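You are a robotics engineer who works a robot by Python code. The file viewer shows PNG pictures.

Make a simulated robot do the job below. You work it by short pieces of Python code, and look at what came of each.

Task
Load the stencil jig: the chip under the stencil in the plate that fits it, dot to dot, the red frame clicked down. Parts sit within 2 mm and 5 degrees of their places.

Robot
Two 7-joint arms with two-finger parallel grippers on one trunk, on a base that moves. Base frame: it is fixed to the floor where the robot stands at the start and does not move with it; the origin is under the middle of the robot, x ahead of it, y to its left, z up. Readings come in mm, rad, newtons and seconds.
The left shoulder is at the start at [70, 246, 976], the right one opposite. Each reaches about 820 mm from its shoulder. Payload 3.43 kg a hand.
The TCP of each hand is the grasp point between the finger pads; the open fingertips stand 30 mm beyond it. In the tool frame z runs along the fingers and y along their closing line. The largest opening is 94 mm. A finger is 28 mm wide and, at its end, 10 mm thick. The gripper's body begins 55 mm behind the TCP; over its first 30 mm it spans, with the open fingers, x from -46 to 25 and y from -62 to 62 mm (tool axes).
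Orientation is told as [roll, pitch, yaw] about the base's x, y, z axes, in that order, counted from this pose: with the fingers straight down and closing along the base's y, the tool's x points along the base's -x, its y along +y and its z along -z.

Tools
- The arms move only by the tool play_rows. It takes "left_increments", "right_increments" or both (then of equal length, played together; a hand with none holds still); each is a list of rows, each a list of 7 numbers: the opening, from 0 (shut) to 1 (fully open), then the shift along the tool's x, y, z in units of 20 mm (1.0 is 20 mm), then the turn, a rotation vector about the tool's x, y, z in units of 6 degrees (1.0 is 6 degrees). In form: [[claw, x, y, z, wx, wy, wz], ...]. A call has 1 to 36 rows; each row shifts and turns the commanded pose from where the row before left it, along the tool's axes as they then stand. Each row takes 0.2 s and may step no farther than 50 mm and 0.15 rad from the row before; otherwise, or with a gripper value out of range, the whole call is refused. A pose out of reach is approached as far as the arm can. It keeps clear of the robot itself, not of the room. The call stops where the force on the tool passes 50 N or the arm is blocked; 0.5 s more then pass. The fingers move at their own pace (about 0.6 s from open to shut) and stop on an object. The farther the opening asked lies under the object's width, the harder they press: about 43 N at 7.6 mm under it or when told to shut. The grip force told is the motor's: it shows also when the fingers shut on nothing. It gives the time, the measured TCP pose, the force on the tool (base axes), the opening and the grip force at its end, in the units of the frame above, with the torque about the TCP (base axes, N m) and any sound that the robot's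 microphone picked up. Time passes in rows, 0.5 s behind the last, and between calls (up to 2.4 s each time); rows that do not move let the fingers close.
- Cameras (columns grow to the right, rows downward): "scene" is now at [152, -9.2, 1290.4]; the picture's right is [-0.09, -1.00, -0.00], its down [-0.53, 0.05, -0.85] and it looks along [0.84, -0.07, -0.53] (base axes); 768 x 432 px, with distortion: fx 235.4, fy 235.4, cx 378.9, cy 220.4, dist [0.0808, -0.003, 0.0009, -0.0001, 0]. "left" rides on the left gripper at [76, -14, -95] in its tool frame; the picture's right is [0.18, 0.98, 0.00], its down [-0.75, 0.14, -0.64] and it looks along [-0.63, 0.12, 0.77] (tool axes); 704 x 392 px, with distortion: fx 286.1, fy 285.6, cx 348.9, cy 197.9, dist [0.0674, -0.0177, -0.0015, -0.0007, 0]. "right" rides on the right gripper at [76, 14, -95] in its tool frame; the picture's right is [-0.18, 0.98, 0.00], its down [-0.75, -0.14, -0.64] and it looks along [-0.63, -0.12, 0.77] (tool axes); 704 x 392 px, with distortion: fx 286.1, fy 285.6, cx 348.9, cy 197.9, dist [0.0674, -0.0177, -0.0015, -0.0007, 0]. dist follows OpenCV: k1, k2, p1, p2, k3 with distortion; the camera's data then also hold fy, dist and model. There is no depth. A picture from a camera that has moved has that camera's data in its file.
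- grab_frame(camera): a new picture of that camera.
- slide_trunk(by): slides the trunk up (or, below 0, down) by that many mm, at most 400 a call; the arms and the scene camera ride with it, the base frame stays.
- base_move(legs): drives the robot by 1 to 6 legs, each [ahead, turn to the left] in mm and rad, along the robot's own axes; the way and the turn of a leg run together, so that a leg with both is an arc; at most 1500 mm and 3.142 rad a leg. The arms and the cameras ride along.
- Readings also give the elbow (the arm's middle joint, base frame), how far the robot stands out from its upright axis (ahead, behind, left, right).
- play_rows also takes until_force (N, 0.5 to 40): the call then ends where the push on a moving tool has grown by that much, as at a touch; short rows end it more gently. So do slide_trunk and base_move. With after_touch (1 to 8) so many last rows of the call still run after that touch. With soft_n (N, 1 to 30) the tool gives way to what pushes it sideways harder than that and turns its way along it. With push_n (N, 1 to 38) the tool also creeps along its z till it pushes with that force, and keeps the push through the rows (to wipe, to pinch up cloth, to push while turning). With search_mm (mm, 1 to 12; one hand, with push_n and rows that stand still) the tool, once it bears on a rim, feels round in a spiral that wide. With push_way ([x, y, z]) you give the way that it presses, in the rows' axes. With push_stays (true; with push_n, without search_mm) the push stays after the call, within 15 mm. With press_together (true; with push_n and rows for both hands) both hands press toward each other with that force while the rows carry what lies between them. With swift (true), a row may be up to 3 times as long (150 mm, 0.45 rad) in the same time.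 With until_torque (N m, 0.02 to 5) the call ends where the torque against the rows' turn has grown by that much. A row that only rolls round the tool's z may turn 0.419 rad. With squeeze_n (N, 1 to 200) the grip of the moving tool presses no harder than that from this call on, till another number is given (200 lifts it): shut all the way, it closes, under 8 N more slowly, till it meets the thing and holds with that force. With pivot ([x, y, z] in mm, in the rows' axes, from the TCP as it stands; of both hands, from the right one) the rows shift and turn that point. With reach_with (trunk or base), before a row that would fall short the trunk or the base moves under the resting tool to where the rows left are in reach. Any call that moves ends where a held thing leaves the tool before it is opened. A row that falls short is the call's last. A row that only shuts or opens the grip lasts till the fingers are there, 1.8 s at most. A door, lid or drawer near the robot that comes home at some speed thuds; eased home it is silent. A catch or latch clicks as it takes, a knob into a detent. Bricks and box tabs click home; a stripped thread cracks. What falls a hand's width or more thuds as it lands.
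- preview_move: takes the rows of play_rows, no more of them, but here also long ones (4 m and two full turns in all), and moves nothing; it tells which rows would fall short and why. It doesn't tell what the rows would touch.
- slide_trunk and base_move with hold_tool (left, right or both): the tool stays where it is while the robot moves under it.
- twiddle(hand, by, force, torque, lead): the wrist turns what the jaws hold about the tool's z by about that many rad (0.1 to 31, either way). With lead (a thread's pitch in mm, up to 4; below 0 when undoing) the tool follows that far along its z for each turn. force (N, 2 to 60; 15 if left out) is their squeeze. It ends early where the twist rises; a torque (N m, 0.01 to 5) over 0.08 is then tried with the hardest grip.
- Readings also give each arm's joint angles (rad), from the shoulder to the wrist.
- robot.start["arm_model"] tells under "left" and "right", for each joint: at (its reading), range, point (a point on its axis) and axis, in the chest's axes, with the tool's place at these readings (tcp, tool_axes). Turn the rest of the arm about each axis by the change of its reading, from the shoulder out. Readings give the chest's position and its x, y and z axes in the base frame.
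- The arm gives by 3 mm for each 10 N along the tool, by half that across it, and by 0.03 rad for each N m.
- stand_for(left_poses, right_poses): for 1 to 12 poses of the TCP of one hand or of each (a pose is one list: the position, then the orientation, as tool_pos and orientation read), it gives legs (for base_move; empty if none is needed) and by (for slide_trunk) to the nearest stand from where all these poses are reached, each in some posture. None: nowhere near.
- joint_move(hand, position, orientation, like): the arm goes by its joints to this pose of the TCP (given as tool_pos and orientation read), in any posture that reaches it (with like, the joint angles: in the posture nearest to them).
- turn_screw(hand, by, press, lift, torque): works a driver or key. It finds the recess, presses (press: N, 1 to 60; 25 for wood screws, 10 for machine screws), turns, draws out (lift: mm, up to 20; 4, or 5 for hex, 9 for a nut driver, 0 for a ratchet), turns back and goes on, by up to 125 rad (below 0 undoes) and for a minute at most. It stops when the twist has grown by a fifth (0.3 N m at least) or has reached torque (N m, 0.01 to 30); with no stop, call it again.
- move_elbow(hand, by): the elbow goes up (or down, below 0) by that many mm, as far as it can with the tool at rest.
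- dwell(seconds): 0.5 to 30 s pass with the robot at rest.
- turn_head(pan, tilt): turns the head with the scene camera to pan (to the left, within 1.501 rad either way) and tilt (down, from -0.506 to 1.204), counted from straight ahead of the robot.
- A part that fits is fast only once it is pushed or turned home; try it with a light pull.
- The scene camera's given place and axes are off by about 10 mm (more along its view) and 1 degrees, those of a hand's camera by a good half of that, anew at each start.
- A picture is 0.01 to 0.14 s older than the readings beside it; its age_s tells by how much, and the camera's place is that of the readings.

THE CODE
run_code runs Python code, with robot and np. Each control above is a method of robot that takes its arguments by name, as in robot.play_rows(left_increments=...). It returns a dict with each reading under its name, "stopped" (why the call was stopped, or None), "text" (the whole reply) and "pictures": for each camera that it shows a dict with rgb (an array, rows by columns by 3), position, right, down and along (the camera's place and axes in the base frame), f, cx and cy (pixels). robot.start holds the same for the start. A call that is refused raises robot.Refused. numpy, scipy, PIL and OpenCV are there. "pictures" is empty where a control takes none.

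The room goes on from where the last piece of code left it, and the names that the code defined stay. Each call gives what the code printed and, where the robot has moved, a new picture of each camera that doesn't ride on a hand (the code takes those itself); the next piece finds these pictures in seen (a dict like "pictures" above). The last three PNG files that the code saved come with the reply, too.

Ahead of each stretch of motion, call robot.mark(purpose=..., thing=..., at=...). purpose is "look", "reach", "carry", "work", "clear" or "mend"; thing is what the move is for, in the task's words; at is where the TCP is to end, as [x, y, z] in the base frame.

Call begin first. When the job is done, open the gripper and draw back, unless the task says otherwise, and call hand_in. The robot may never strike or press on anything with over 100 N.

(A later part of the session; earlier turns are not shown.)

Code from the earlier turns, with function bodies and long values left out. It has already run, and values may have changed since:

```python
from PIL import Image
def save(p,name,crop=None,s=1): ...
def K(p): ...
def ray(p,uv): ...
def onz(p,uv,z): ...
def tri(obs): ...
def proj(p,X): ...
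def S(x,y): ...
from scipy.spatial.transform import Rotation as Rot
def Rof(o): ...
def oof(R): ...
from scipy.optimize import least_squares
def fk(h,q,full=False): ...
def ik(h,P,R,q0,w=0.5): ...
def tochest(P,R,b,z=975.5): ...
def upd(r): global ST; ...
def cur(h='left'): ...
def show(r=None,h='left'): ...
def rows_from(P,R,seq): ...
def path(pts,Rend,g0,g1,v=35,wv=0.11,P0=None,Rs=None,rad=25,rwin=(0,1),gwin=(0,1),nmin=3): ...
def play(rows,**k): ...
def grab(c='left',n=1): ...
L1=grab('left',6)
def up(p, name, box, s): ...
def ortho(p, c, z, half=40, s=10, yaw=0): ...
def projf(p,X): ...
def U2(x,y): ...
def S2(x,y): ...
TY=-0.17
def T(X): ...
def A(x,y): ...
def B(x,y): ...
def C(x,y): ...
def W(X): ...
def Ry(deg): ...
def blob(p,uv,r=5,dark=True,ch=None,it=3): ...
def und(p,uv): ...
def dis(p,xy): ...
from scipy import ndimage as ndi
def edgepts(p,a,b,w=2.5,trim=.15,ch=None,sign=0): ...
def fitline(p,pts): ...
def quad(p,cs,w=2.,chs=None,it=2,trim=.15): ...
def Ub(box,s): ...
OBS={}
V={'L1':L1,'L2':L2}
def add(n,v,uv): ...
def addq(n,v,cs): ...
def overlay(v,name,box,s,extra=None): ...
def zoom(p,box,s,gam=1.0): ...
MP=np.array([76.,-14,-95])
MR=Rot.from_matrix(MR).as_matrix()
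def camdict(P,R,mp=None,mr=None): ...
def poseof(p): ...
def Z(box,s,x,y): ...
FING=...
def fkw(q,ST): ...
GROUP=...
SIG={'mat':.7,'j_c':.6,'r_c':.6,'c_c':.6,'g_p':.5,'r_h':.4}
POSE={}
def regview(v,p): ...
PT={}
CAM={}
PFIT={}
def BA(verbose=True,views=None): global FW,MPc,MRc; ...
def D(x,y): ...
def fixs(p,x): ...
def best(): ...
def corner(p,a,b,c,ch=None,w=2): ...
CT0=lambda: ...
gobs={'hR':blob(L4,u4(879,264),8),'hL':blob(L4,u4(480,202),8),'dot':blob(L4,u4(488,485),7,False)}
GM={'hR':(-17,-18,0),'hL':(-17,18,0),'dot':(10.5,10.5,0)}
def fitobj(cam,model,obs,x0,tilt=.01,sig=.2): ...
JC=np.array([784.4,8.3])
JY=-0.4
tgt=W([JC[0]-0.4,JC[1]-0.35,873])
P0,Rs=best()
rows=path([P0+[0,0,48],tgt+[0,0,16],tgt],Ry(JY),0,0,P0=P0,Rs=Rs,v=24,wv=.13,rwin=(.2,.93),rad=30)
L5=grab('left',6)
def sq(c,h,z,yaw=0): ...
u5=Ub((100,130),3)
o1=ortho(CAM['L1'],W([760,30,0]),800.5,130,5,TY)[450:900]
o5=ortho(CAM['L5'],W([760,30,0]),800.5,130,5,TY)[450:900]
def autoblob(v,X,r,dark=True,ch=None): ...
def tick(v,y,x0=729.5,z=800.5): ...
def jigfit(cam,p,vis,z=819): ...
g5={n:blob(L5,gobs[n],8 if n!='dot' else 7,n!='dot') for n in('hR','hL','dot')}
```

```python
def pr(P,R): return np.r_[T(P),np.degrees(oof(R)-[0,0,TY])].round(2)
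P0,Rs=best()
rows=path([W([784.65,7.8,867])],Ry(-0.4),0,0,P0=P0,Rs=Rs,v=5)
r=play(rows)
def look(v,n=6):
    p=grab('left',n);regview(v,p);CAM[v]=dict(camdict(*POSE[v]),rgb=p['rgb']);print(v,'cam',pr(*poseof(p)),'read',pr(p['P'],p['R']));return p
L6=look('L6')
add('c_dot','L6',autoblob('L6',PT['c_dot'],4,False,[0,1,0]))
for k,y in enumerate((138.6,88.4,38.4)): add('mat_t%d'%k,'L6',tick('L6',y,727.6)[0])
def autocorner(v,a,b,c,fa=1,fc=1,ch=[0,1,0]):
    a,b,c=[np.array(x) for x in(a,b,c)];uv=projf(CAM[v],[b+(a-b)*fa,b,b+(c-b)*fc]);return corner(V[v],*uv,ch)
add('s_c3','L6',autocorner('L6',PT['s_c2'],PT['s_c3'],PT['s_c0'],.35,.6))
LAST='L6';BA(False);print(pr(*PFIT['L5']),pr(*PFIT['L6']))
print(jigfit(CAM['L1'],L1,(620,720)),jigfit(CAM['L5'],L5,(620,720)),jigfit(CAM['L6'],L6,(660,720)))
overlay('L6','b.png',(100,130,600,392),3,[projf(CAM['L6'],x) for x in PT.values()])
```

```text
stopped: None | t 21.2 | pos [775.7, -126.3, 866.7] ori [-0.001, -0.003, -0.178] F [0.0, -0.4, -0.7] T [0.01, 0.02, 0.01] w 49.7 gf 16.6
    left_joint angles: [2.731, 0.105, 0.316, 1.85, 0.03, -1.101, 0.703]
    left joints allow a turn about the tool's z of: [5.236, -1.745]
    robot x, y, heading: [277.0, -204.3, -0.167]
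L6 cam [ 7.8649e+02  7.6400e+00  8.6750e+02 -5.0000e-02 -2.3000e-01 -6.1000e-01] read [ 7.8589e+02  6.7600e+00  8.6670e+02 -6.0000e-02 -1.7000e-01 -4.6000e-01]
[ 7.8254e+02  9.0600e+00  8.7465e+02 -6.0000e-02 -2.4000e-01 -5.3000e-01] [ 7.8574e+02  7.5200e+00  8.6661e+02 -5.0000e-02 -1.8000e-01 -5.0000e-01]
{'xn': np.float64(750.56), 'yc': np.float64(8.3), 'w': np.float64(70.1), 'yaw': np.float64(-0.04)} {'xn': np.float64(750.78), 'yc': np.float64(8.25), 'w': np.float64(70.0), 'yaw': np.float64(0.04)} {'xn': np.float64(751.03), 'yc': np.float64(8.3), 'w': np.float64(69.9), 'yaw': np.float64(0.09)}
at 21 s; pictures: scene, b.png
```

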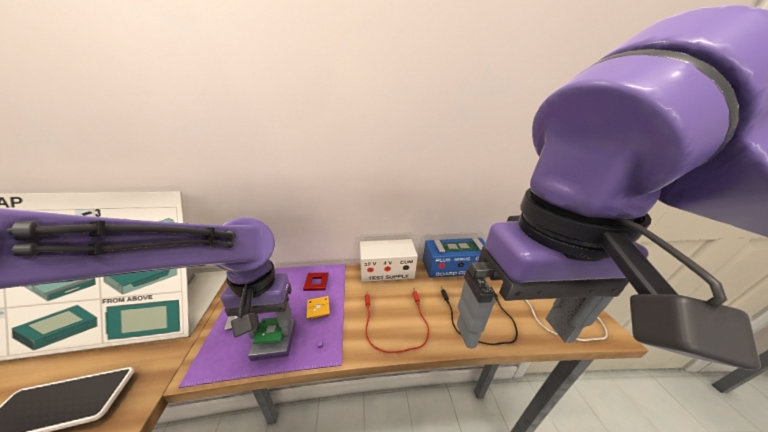

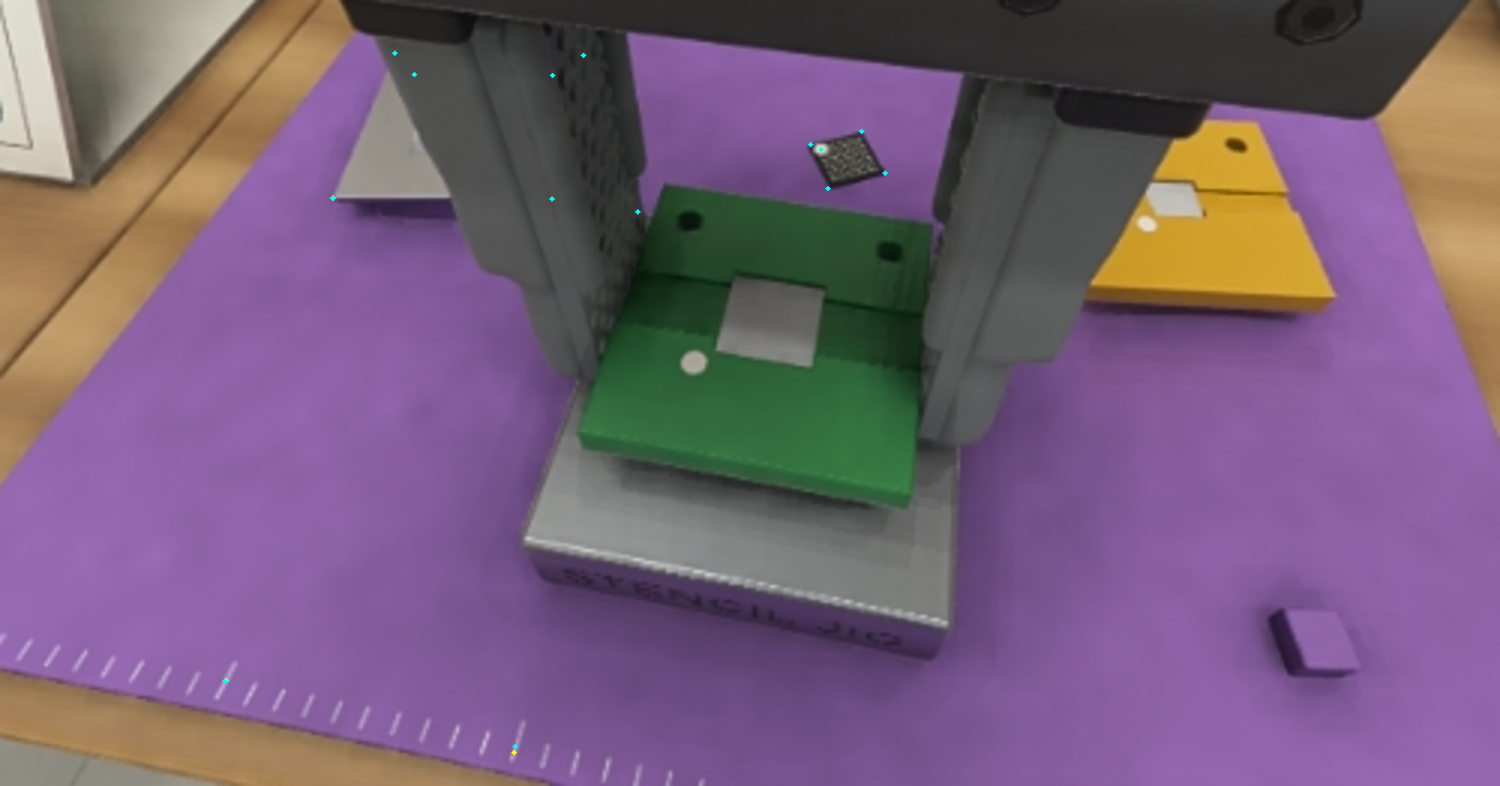

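```python
np.set_printoptions(suppress=True,linewidth=160)
P0,Rs=best()
a=P0+W([-0.4,0.2,-2]);seq=[(a+[0,0,-2.5*k],Rs,0) for k in range(8)]
r=play(rows_from(P0,Rs,seq),until_force=6)
L7=look('L7')
overlay('L7','b.png',(220,160,500,380),5)
```

```text
stopped: stopped in row 8 (left hand): the force on the tool changed by as much as was asked; the commanded pose now lies on the row's line, as far along as the tool got | t 23.4 | pos [775.9, -125.6, 852.1] ori [0.001, -0.003, -0.178] F [-0.8, 0.0, 0.4] T [0.03, 0.02, -0.03] w 49.7 gf 16.9
    left_joint angles: [2.71, 0.096, 0.311, 1.862, 0.014, -1.059, 0.693]
    left joints allow a turn about the tool's z of: [5.236, -1.745]
    robot x, y, heading: [277.0, -204.3, -0.167]
    stopped in row 8 (left hand): the force on the tool changed by as much as was asked; the commanded pose now lies on the row's line, as far along as the tool got
L7 cam [785.54   6.12 853.91  -0.03  -0.24  -0.51] read [785.96   7.48 852.1    0.06  -0.17  -0.46]
at 23 s; pictures: scene, b.png
```

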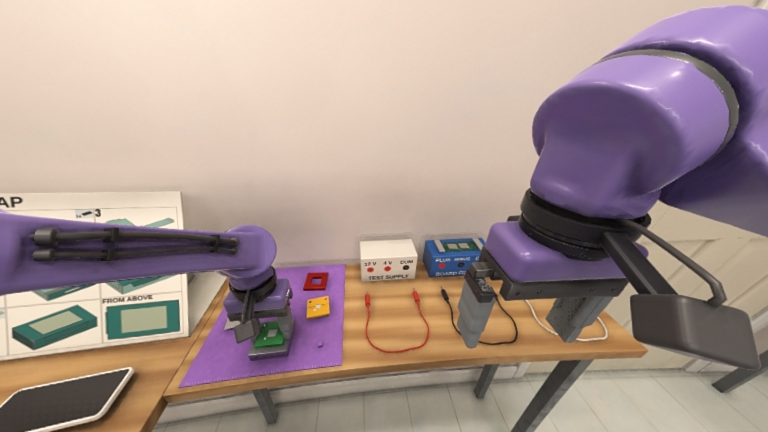

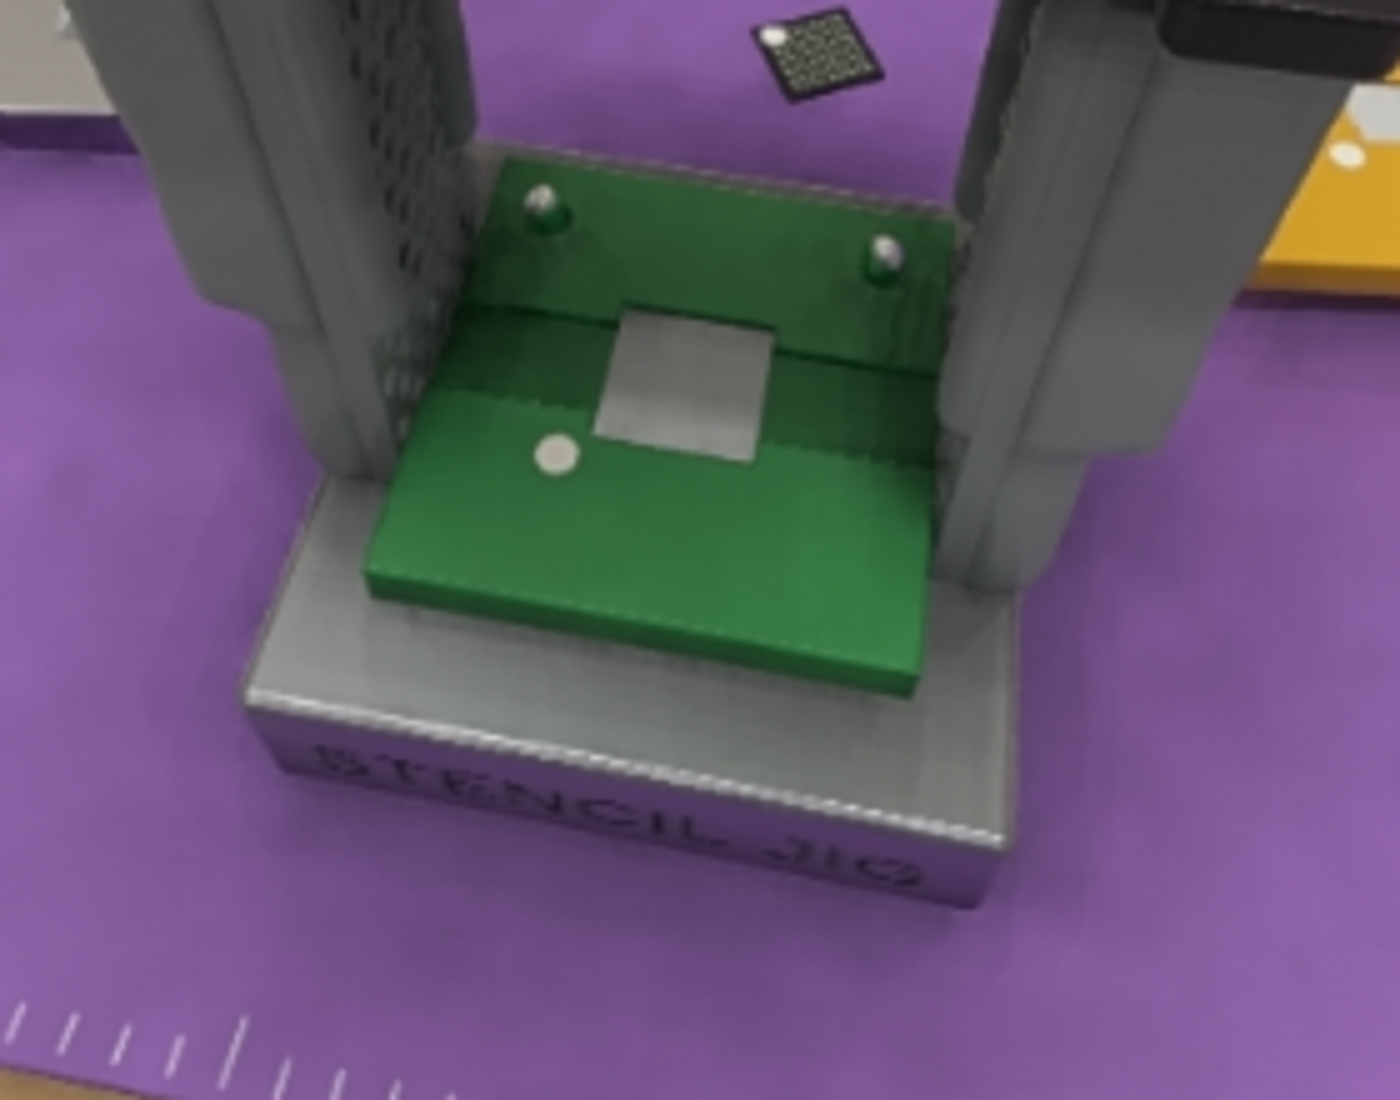

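```python
add('c_dot','L7',autoblob('L7',PT['c_dot'],4,False,[0,1,0]))
for k,y in enumerate((138.6,88.4)): add('mat_t%d'%k,'L7',tick('L7',y,727.6)[0])
for v in ('L1','L5','L6'): OBS['mat_t2'].pop(v,None)
add('s_c3','L7',autocorner('L7',PT['s_c2'],PT['s_c3'],PT['s_c0'],.35,.6))
# yellow plate's dot and hole, cube corner
add('y_dot','L5',blob(L5,u5(1140,237),5,False,[0,0,1]));add('y_dot','L6',blob(L6,u5(1146,224),5,False,[0,0,1]))
u7=Ub((220,160),5);add('y_dot','L7',blob(L7,u7(1346,155),5,False,[0,0,1]))
for v in ('L5','L6','L7'):
    addq('c_c',v,quad(V[v],projf(CAM[v],[PT['c_c%d'%i] for i in range(4)]),1.2,chs=[[1,0,1]]*4,trim=.25))
LAST='L7';BA();print(pr(*PFIT['L6']),pr(*PFIT['L7']))
print(jigfit(CAM['L1'],L1,(620,720)),jigfit(CAM['L6'],L6,(660,720)),jigfit(CAM['L7'],L7,(660,720)))
g7={'dot':blob(L7,gobs['dot'],7,False)};print(g7['dot']-gobs['dot'])
Image.fromarray(np.hstack([ortho(CAM[v],W([859,1,0]),801.8,15,16,TY) for v in('L2','L6','L7')])).save('a.png')
Image.fromarray(zoom(L7,(310,185,420,235),12,.7)).save('b.png')
```

```text
rms 0.52 mount [-2.93  0.87 -2.62] [-0.18  0.23 -0.26] sd [0.4  0.4  0.35 0.45 0.51 0.42] fw 13.25
L1 [ 0.42  0.31 -0.4 ] [ 0.4  0.  -0.2] mrad
L2 [-0.07 -0.67  0.18] [-0.6 -0.  -0.4] mrad
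L3 [-0.16  0.22  0.04] [ 0.1 -0.2 -0. ] mrad
L4 [ 0.33 -0.64  0.55] [0.3 0.2 0.6] mrad
L5 [ 0.35 -0.21  0.1 ] [-0.3 -0.2  0.1] mrad
L6 [-0.5   0.13 -0.66] [0.2 0.4 0. ] mrad
L7 [-0.4   0.81  0.08] [-0.1  0.1  0.5] mrad
{'c': (np.float64(801.9), np.float64(0.7)), 'g': (np.float64(814.1), np.float64(0.6)), 'gp': (np.float64(812.8), np.float64(0.7)), 'j': (np.float64(822.4), np.float64(2.5)), 'm': (np.float64(800.6), np.float64(1.2)), 'r': (np.float64(808.8), np.float64(3.1)), 's': (np.float64(810.5), np.float64(0.5)), 'y_dot': (np.float64(814.1), np.float64(3.6))}
g_h0 [951.8 107.5 814.1] [0.2, 0.1, 0.1]
g_h1 [916.1 109.5 814.1] [0.1, 0.0, 0.0]
g_dot [922.2  81.7 814.1] [0.1, 0.0, 0.1]
s_h0 [861.3 115.2 810.5] [0.2, 0.1, 0.1]
s_h1 [867.5  80.1 810.5] [0.3, 0.1, 0.2, 0.0]
c_dot [861.6   7.9 801.9] [0.1, 0.2, 0.0, 0.2, 0.0]
s_c0 [868.2 123.8 810.5] [0.1, 0.0]
s_c1 [876.6  74.6 810.5] [0.4, 0.3, 0.1, 0.2]
s_c2 [827.5  66.1 810.5] [0.4, 0.1, 0.1, 0.3]
s_c3 [819.  115.1 810.5] [0.3, 0.0, 0.0, 0.2, 0.1, 0.1, 0.3]
c_c0 [862.1  11.  801.9] [1.4, 0.5, 0.5, 0.3, 0.7]
c_c1 [870.2  -1.5 801.9] [0.4, 0.5, 0.5, 0.2, 0.3]
c_c2 [856.3  -9.2 801.9] [0.2, 0.6, 0.3, 0.0, 0.3]
c_c3 [848.7   4.1 801.9] [0.6, 0.6, 0.1, 0.4, 0.3]
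g_p0 [941.4  99.  812.8] [0.3, 0.1, 0.1]
g_p1 [940.5  84.  812.8] [0.2, 0.1, 0.1]
g_p2 [924.9  84.7 812.8] [0.1, 0.2, 0.1]
g_p3 [925.6  99.7 812.8] [0.1, 0.1, 0.1]
r_h0 [954.7 -75.3 808.8] [0.2, 0.1]
j_c0 [818.3  41.7 822.4] [0.9, 0.6]
mat_BL [1003.   146.2  800.6] [0.8, 0.5]
mat_FL [724.1 147.3 800.6] [0.5, 0.6]
r_c0 [967.5 -31.3 808.8] [0.2, 0.1]
mat_t0 [728.  138.1 800.6] [0.1, 0.1, 0.4, 0.2]
mat_t1 [727.8  88.  800.6] [0.3, 0.2, 0.1, 0.1]
y_dot [841.  -65.6 814.1] [0.0, 0.1, 0.0]
[785.78   7.39 866.57  -0.04  -0.18  -0.53] [785.15   7.31 853.39   0.01  -0.2   -0.46]
{'xn': np.float64(750.71), 'yc': np.float64(8.15), 'w': np.float64(70.0), 'yaw': np.float64(-0.04)} {'xn': np.float64(751.07), 'yc': np.float64(8.2), 'w': np.float64(69.9), 'yaw': np.float64(0.01)} {'xn': np.float64(750.98), 'yc': np.float64(8.05), 'w': np.float64(70.0), 'yaw': np.float64(0.18)}
[-0.12464074 -0.02485038]
at 23 s; pictures: a.png, b.png
```

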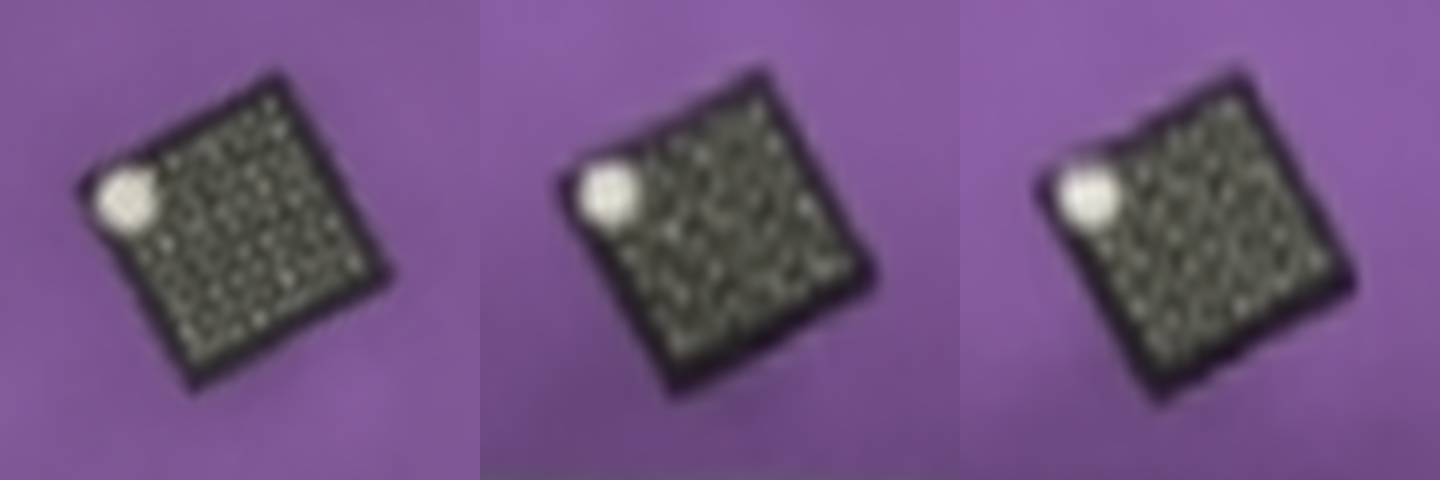

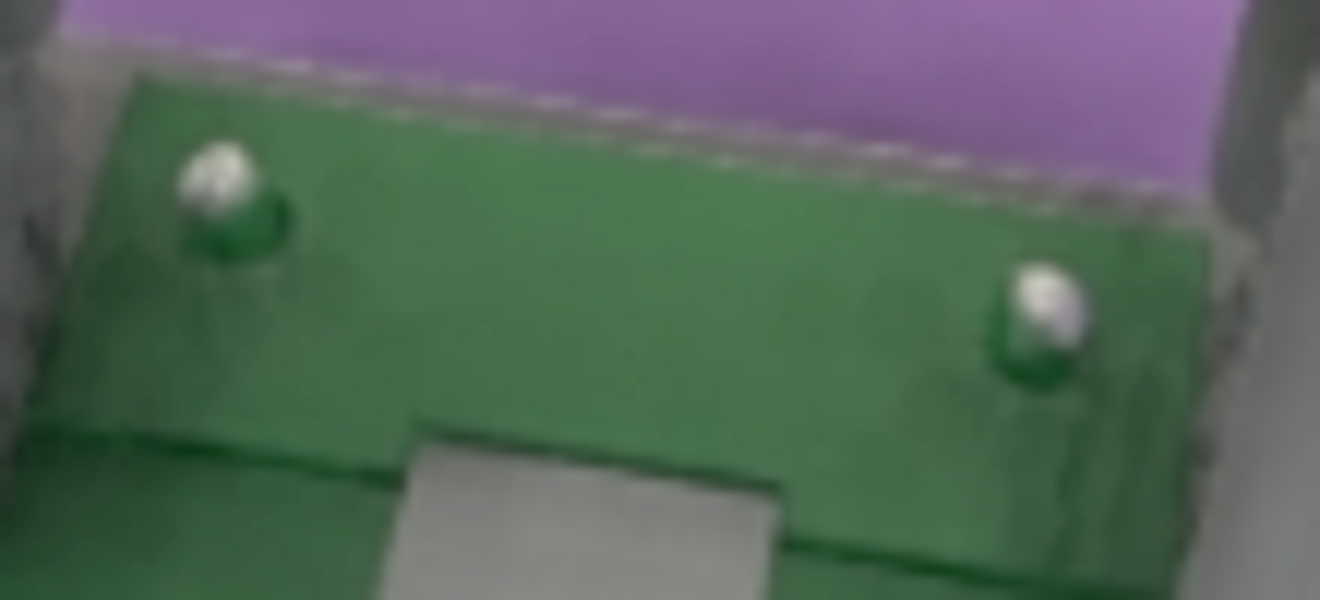

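```python
CC=np.mean([PT['c_c%d'%i] for i in range(4)],0);print(T(CC))
e=[T(PT['c_c%d'%((i+1)%4)]-PT['c_c%d'%i]) for i in range(4)];print([round(np.degrees(np.arctan2(x[1],x[0]))%90,1) for x in e],[round(np.linalg.norm(x),2) for x in e])
P0,Rs=best()
a=P0+[0,0,-1.5]
r=play(rows_from(P0,Rs,[(a,Rs,0),(a,Rs,0)]))
robot.mark(purpose='clear',thing='green plate',at=[float(x) for x in (a+[0,0,25]).round(1)])
r=play([[.63,0,0,0,0,0,0],[.63,0,0,0,0,0,0]])
cy=-60.0
Rg=Ry(cy);tg=np.r_[CC[:2],845]+Rg@[3,0,0]
robot.mark(purpose='reach',thing='chip',at=[float(x) for x in (tg-[0,0,14]).round(1)])
rows=path([a+[0,0,32],np.r_[tg[:2],884],tg],Rg,.63,.28,P0=a,Rs=Rs,v=18,wv=.13,rwin=(.15,.85),gwin=(.3,1),rad=22)
print(len(rows),robot.preview_move(left_increments=rows)['text'])
r=play(rows)
L8=look('L8')
overlay('L8','b.png',(150,150,650,392),3,[projf(CAM['L8'],x) for x in PT.values()])
```

```text
[859.31371979   1.11394465 801.85232632]
[np.float64(33.1), np.float64(29.1), np.float64(29.8), np.float64(27.4)] [np.float64(14.86), np.float64(15.85), np.float64(15.26), np.float64(15.03)]
stopped: None | t 24.2 | pos [776.0, -125.5, 852.1] ori [0.001, -0.001, -0.178] F [-1.6, -1.6, 4.9] T [0.1, 0.08, 0.03] w 49.7 gf 17.1
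    left_joint angles: [2.707, 0.096, 0.309, 1.859, 0.014, -1.061, 0.693]
    left joints allow a turn about the tool's z of: [5.236, -1.745]
    robot x, y, heading: [277.0, -204.3, -0.167]
stopped: None | t 25.3 | pos [775.1, -126.9, 852.3] ori [0.001, -0.003, -0.178] F [0.7, 0.5, 0.2] T [0.02, 0.03, 0.03] w 59.6 gf 0.1
    left_mean force: [-0.13, -0.29, 0.48]
    left_joint angles: [2.71, 0.096, 0.309, 1.862, 0.014, -1.059, 0.691]
    left joints allow a turn about the tool's z of: [5.236, -1.745]
    robot x, y, heading: [277.0, -204.3, -0.167]
16 every row is in reach
stopped: None | t 29.1 | pos [847.8, -142.4, 844.9] ori [0.002, 0.001, -1.217] F [-1.0, -0.6, 0.4] T [0.0, 0.03, 0.01] w 26.8 gf 0.0
    left_joint angles: [2.389, 0.258, 0.532, 1.524, -0.25, -1.29, -0.119]
    left joints allow a turn about the tool's z of: [4.014, -2.793]
    robot x, y, heading: [277.0, -204.3, -0.167]
L8 cam [858.6    3.36 844.1    0.06   0.08 -60.09] read [859.67   3.09 844.9    0.11   0.06 -59.99]
at 29 s; pictures: scene, b.png
```

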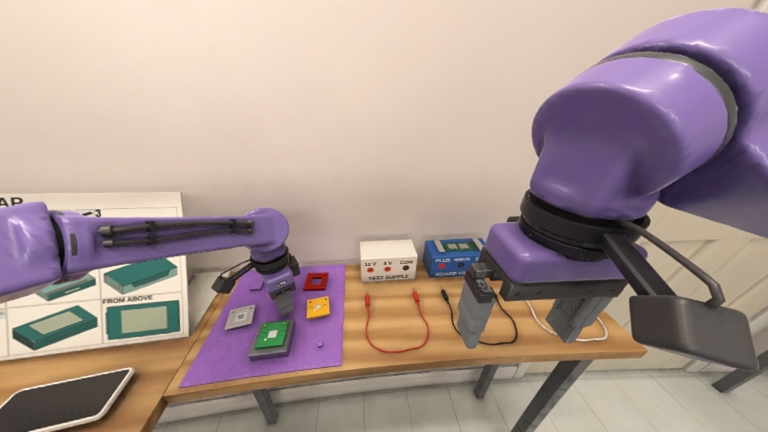

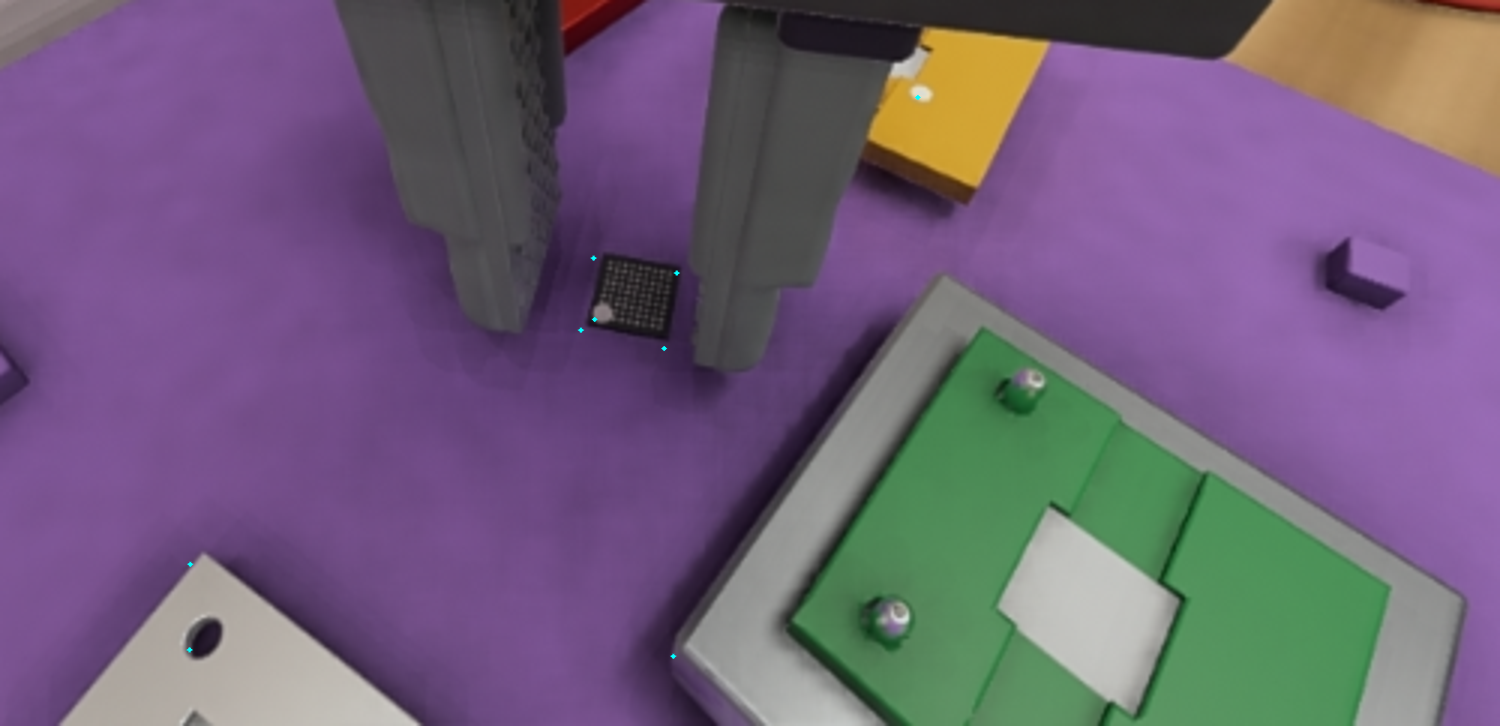

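```python
u8=Ub((150,150),3)
add('c_dot','L8',blob(L8,u8(603,313),5,False,[1,1,0]));add('y_dot','L8',blob(L8,u8(921,93),6,False,[0,0,1]));add('s_h1','L8',blob(L8,u8(203,637),11))
add('s_c1','L8',corner(L8,u8(65,718),u8(204,552),u8(410,715),[0,1,0]))
cq8=quad(L8,[u8(588,327),u8(603,254),u8(681,264),u8(667,340)],1.5,chs=[[0,0,1]]*4,trim=.25)
addq('c_c','L8',cq8)
LAST='L8';BA();print(pr(*PFIT['L8']))
Image.fromarray(zoom(L8,(300,205,420,285),11,.6)).save('a.png')
Image.fromarray(zoom(L8,(370,235,645,392),5,.8)).save('c.png')
zc=PFIT['L8'][0][2]-PT['c_dot'][2];print(zc)
print([onz(CT0(),c,zc).round(2) for c in cq8])
```

```text
rms 0.58 mount [-2.82  1.03 -2.85] [-0.15  0.25 -0.2 ] sd [0.37 0.36 0.35 0.41 0.44 0.4 ] fw 13.29
L1 [ 0.45  0.23 -0.42] [ 0.4 -0.  -0.3] mrad
L2 [-0.12 -0.72  0.12] [-0.6  0.  -0.4] mrad
L3 [-0.29  0.03  0.04] [ 0.1 -0.  -0. ] mrad
L4 [ 0.22 -0.87  0.59] [0.3 0.3 0.6] mrad
L5 [ 0.35 -0.34  0.06] [-0.3 -0.2  0. ] mrad
L6 [-0.5  -0.   -0.71] [ 0.2  0.4 -0. ] mrad
L7 [-0.42  0.67  0.03] [-0.1  0.1  0.4] mrad
L8 [0.27 1.44 0.16] [ 0.1 -0.   0.1] mrad
{'c': (np.float64(802.0), np.float64(0.6)), 'g': (np.float64(814.3), np.float64(0.6)), 'gp': (np.float64(812.9), np.float64(0.7)), 'j': (np.float64(822.6), np.float64(2.5)), 'm': (np.float64(800.7), np.float64(1.2)), 'r': (np.float64(808.9), np.float64(3.0)), 's': (np.float64(810.6), np.float64(0.5)), 'y_dot': (np.float64(814.0), np.float64(0.6))}
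g_h0 [951.7 107.2 814.3] [0.1, 0.1, 0.1]
g_h1 [916.  109.2 814.3] [0.1, 0.0, 0.0]
g_dot [922.   81.4 814.3] [0.1, 0.0, 0.1]
s_h0 [861.2 114.9 810.6] [0.2, 0.1, 0.2]
s_h1 [867.4  79.8 810.6] [0.2, 0.1, 0.2, 0.1, 0.1]
c_dot [861.3   7.6 802. ] [0.1, 0.2, 0.0, 0.2, 0.0, 0.2]
s_c0 [868.1 123.5 810.6] [0.1, 0.0]
s_c1 [876.5  74.3 810.6] [0.4, 0.2, 0.2, 0.3, 0.2]
s_c2 [827.4  65.9 810.6] [0.4, 0.1, 0.1, 0.3]
s_c3 [818.9 114.8 810.6] [0.3, 0.0, 0.0, 0.2, 0.1, 0.1, 0.2]
c_c0 [861.8  10.9 802. ] [1.5, 0.6, 0.5, 0.2, 0.7, 0.7]
c_c1 [869.8  -1.8 802. ] [0.3, 0.3, 0.6, 0.3, 0.5, 0.5]
c_c2 [856.2  -9.3 802. ] [0.3, 0.4, 0.4, 0.1, 0.4, 0.4]
c_c3 [848.7   3.9 802. ] [0.6, 0.3, 0.3, 0.6, 0.5, 0.8]
g_p0 [941.3  98.7 812.9] [0.3, 0.1, 0.1]
g_p1 [940.4  83.6 812.9] [0.2, 0.1, 0.1]
g_p2 [924.8  84.4 812.9] [0.1, 0.2, 0.1]
g_p3 [925.5  99.4 812.9] [0.1, 0.1, 0.1]
r_h0 [954.5 -75.7 808.9] [0.2, 0.1]
j_c0 [818.2  41.5 822.6] [0.9, 0.6]
mat_BL [1002.9  145.8  800.7] [0.8, 0.6]
mat_FL [724.1 147.2 800.7] [0.5, 0.6]
r_c0 [967.3 -31.6 808.9] [0.3, 0.1]
mat_t0 [728.  138.  800.7] [0.2, 0.1, 0.4, 0.2]
mat_t1 [727.8  87.9 800.7] [0.3, 0.2, 0.1, 0.1]
y_dot [841.  -65.9 814. ] [0.0, 0.1, 0.0, 0.0]
[858.97   4.73 844.53   0.09   0.08 -60.03]
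42.49186501257759
[array([ 4.23,  5.62, 42.49]), array([-11.33,   5.81,  42.49]), array([-10.78,  -9.27,  42.49]), array([ 4.47, -8.93, 42.49])]
at 29 s; pictures: a.png, c.png
```

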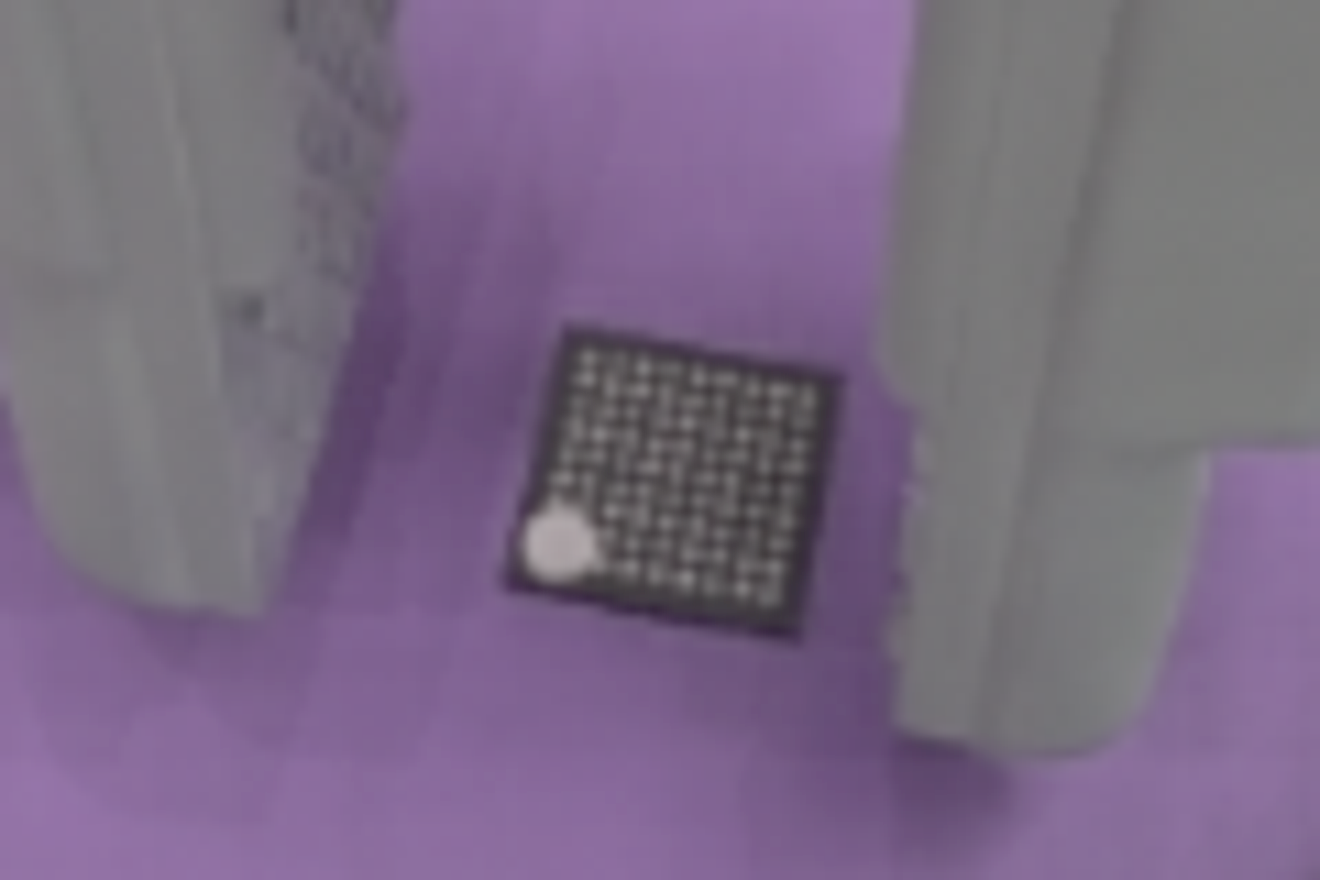

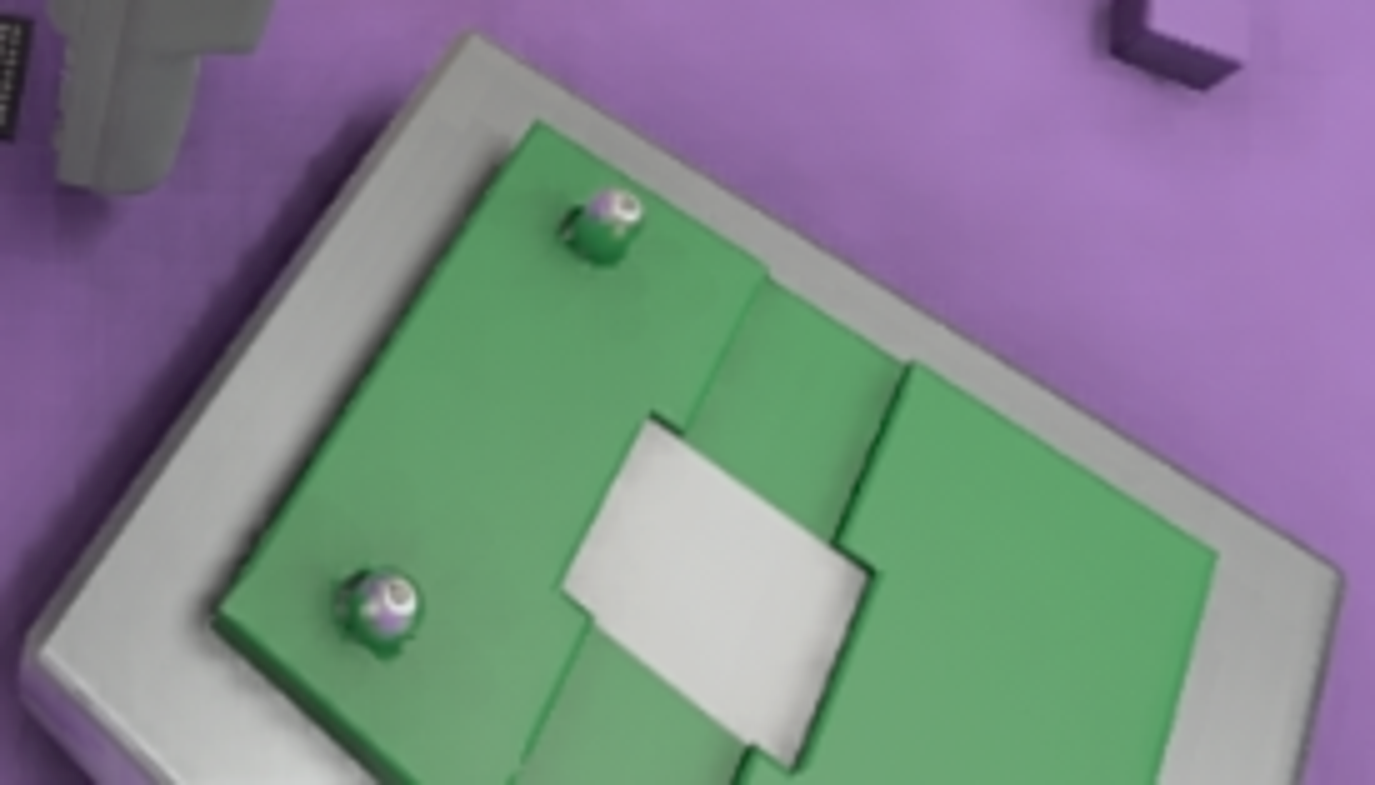

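```python
rows=[[.26,0,-1.2/20,3/20,0,0,0],[.26,0,-.7/20,3.5/20,0,0,0],[.26,0,0,3/20,0,0,0],[.26,0,0,2/20,0,0,0]]+[[.26,0,0,1.2/20,0,0,0]]*6
r=play(rows,until_force=3)
L9=look('L9')
Image.fromarray(zoom(L9,(300,195,420,285),10,.6)).save('a.png')
```

```text
stopped: stopped in row 7 (left hand): the force on the tool changed by as much as was asked; the commanded pose now lies on the row's line, as far along as the tool got | t 31.1 | pos [843.8, -142.0, 833.5] ori [0.0, 0.001, -1.217] F [-0.2, 0.3, 0.1] T [0.01, 0.01, 0.02] w 25.0 gf 0.1
    left_joint angles: [2.379, 0.257, 0.524, 1.539, -0.267, -1.255, -0.124]
    left joints allow a turn about the tool's z of: [4.014, -2.793]
    robot x, y, heading: [277.0, -204.3, -0.167]
    stopped in row 7 (left hand): the force on the tool changed by as much as was asked; the commanded pose now lies on the row's line, as far along as the tool got
L9 cam [856.09   2.97 833.39   0.04   0.09 -60.18] read [855.66   2.8  833.5   -0.     0.06 -59.99]
at 31 s; pictures: scene, a.png
```

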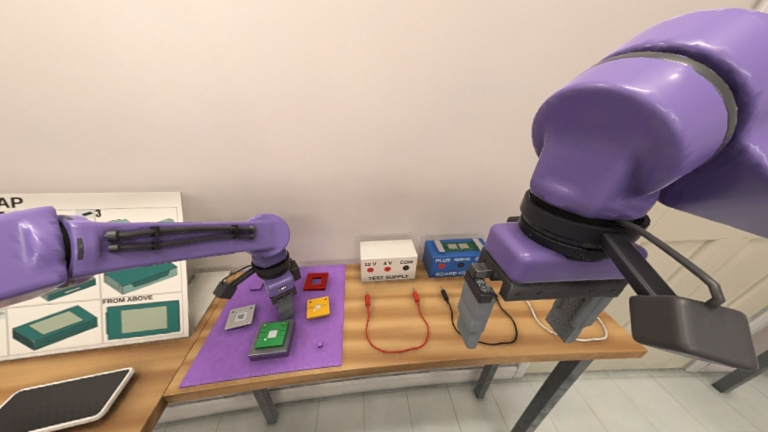

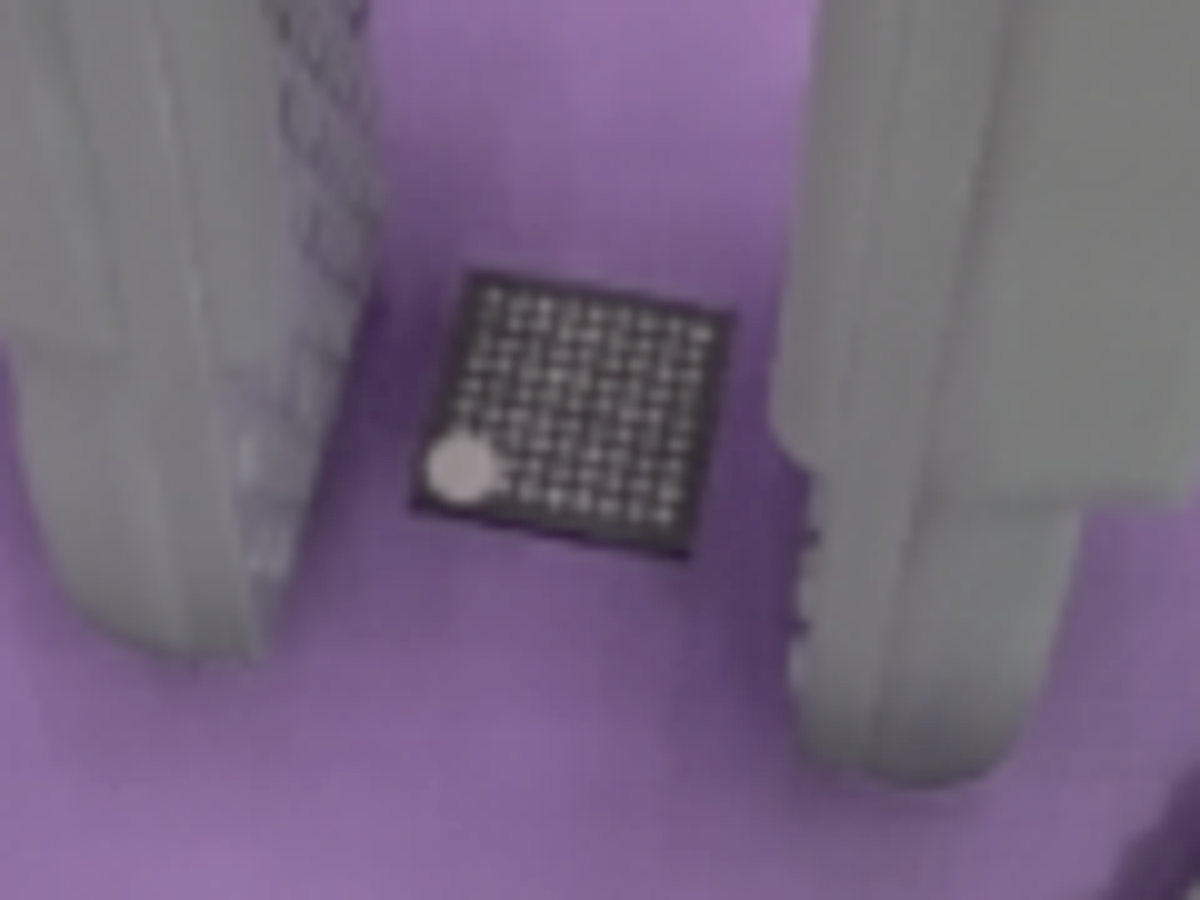

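```python
r=play([[.26,0,0,0,0,0,0]]*2+[[0,0,0,0,0,0,0]]*3,push_n=3,squeeze_n=10)
L10=look('L10')
Image.fromarray(zoom(L10,(300,195,420,285),10,.6)).save('a.png')
```

```text
stopped: None | t 33.1 | pos [843.4, -142.4, 833.5] ori [0.0, 0.0, -1.217] F [-0.2, 0.4, 3.5] T [0.03, 0.05, -0.01] w 14.7 gf 7.7
    left_mean force: [-0.14, 0.05, 2.99]
    left_joint angles: [2.381, 0.257, 0.524, 1.541, -0.267, -1.251, -0.124]
    left joints allow a turn about the tool's z of: [4.014, -2.793]
    robot x, y, heading: [277.0, -204.3, -0.167]
L10 cam [856.17   2.77 834.18  -0.05   0.08 -60.11] read [855.33   2.34 833.5    0.     0.   -59.99]
at 33 s; pictures: scene, a.png
```

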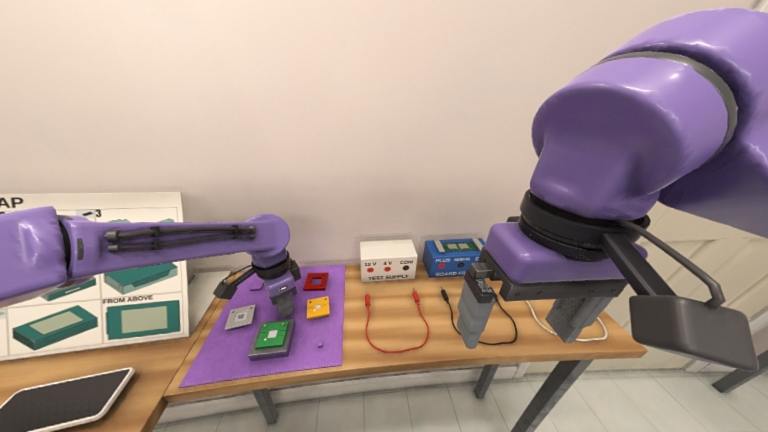

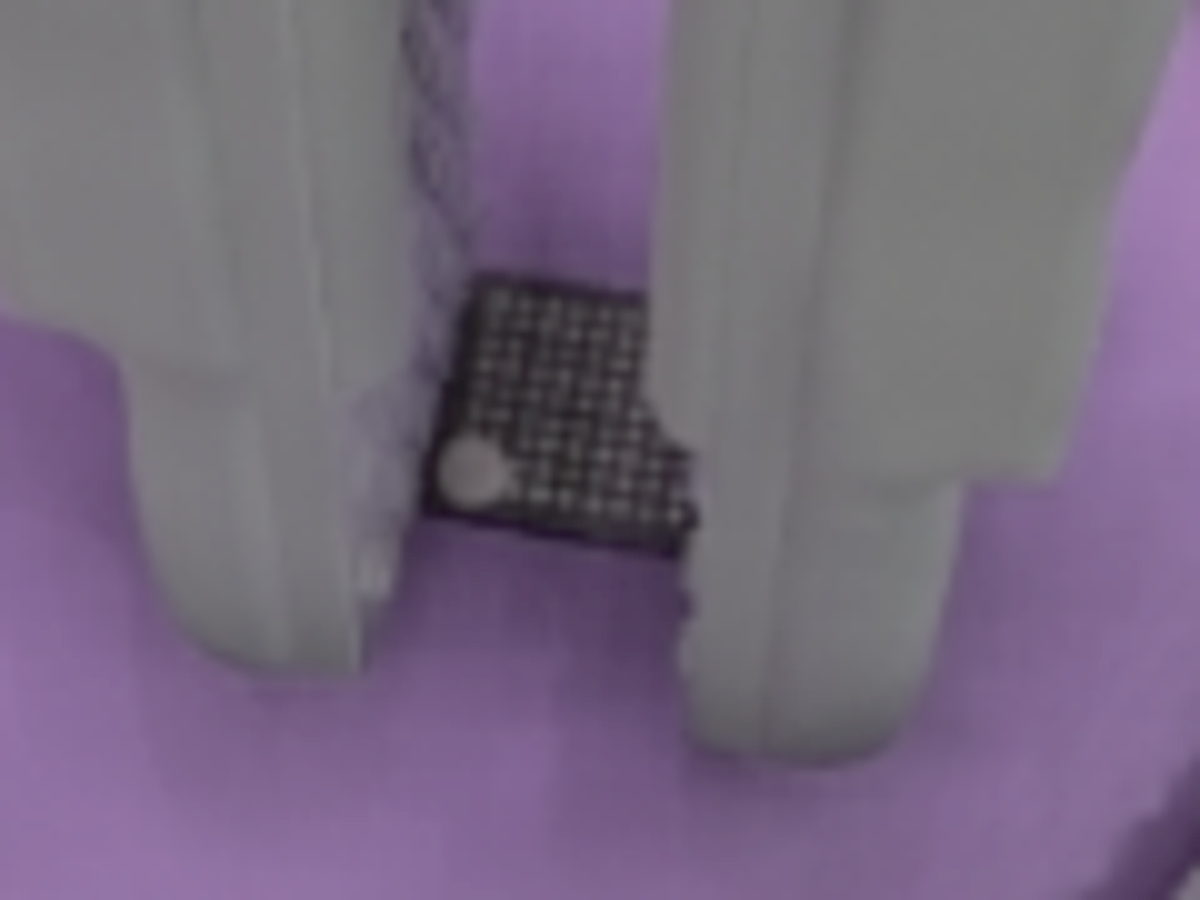

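```python
def BA(verbose=True,views=None):
    global MPc,MRc,FW
    vs=[v for v in POSE if views is None or v in views]
    names=[n for n in OBS if sum(v in vs for v in OBS[n])>=2]
    gs=sorted({GROUP.get(n[:3],n) for n in names})
    X0=np.array([PT[n] if n in PT else tri([(CAM.get(v,V[v]),uv) for v,uv in OBS[n].items() if v in vs])[0] for n in names])
    z0=[np.mean([X0[i,2] for i,n in enumerate(names) if GROUP.get(n[:3],n)==g]) for g in gs]
    gi=[gs.index(GROUP.get(n[:3],n)) for n in names]
    NB=9
    x0=np.r_[MPc-MP,Rot.from_matrix(MRc@MR.T).as_rotvec()*200,13.2,0,30,np.zeros(6*len(vs)),z0,X0[:,:2].ravel()]
    idx={v:[i for i,n in enumerate(names) if v in OBS[n]] for v in vs}
    ob={v:np.array([OBS[names[i]][v] for i in idx[v]]) for v in vs}
    sg={v:np.array([SIG.get(names[i][:3],.25) for i in idx[v]]) for v in vs}
    k=NB+6*len(vs)
    def unpack(x):
        mp=MP+x[:3];mr=Rot.from_rotvec(x[3:6]/200).as_matrix()@MR
        dv=x[NB:k].reshape(-1,6)
        z=x[k:k+len(gs)];X=np.c_[x[k+len(gs):].reshape(-1,2),z[gi]]
        Rs_=Rot.from_rotvec(dv[:,3:]/200).as_matrix()
        ps_={v:(POSE[v][0]+dv[i,:3],Rs_[i]@POSE[v][1]) for i,v in enumerate(vs)}
        return mp,mr,dv,X,ps_
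    def f(x):
        mp,mr,dv,X,ps_=unpack(x)
        r=[x[:3]/4,x[3:6]/2.2,(dv[:,:3]/.55).ravel(),(dv[:,3:]/.22).ravel(),[x[7]/1.,(x[8]-30)/1.5]]
        c=camdict(np.zeros(3),np.eye(3),mp,mr)
        r.append(((projf(c,[[sx*x[6],sy*(w/2+x[7]),x[8]] for w,sy,sx,uv in FING])-[q[3] for q in FING])/.5).ravel())
        r.append([(ps_['L10'][0][2]-30-x[k+gs.index('m')])/.3])
        for a,b,d,sd_ in DIST:
            if a in names and b in names: r.append([(np.linalg.norm(X[names.index(a)]-X[names.index(b)])-d)/sd_])
        for v in vs:
            if len(idx[v]): r.append(((projf(camdict(*ps_[v],mp,mr),X[idx[v]])-ob[v])/sg[v][:,None]).ravel())
        return np.concatenate(r)
    s=least_squares(f,x0,loss='soft_l1',f_scale=1.5,max_nfev=40)
    mp,mr,dv,X,ps_=unpack(s.x);MPc,MRc,FW=mp,mr,s.x[6]
    sd=np.sqrt(np.diag(np.linalg.pinv(s.jac.T@s.jac)))
    for v in vs: PFIT[v]=ps_[v];CAM[v]=dict(camdict(*ps_[v]),rgb=V[v]['rgb'])
    for n,x in zip(names,X): PT[n]=x
    print('rms',np.sqrt(np.mean(s.fun**2)).round(2),'mount',s.x[:3].round(2),np.degrees(s.x[3:6]/200).round(2),'sd',sd[:6].round(2),'finger',s.x[6:9].round(2))
    print({g:(round(float(s.x[k+i]),1),round(float(sd[k+i]),1)) for i,g in enumerate(gs)})
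    if verbose:
        for i,v in enumerate(vs): print(v,dv[i,:3].round(2),(dv[i,3:]*5).round(1),'mrad')
        for n in names: print(n,T(PT[n]).round(2),[round(float(np.linalg.norm(projf(CAM[v],PT[n])[0]-OBS[n][v])),1) for v in vs if v in OBS[n]])
DIST=[('g_h0','g_h1',36,.15),('s_h0','s_h1',36,.15),('mat_t0','mat_t1',50,.2)]
GROUP['p_c']='p';GROUP['p_k']='pk';SIG['p_c']=.4;SIG['p_k']=.3
u8c=Ub((370,235),5)
# plate on the jig: top corners far-right, near-right, far-left ; pocket floor corners
add('p_cFR','L8',corner(L8,u8c(300,500),u8c(539,120),u8c(740,250),[-1,2,-1]))
add('p_cNR','L8',corner(L8,u8c(930,372),u8c(1219,553),u8c(1160,770),[-1,2,-1]))
for n,uv in (('p_cFR',OBS['p_cFR']['L8']),('p_cNR',OBS['p_cNR']['L8'])): PT[n]=onz(CAM['L8'],uv,826.5);print(T(PT[n]))
pk=[u8c(650,419),u8c(868,573),u8c(793,767),u8c(564,587)]
print([T(onz(CAM['L8'],uv,825.2)).round(2) for uv in pk])
for v in ('L9','L10'):
    add('y_dot',v,autoblob(v,PT['y_dot'],6,False,[0,0,1]))
overlay('L10','a.png',(150,150,704,392),3,[projf(CAM['L10'],x) for x in PT.values()])
```

```text
[809.7238088  -17.75213005 826.5       ]
[759.94053224 -17.56146278 826.5       ]
[array([792.32,  -0.72, 825.2 ]), array([776.95,  -0.8 , 825.2 ]), array([776.9 ,  14.24, 825.2 ]), array([792.35,  14.31, 825.2 ])]
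at 33 s; pictures: a.png
```

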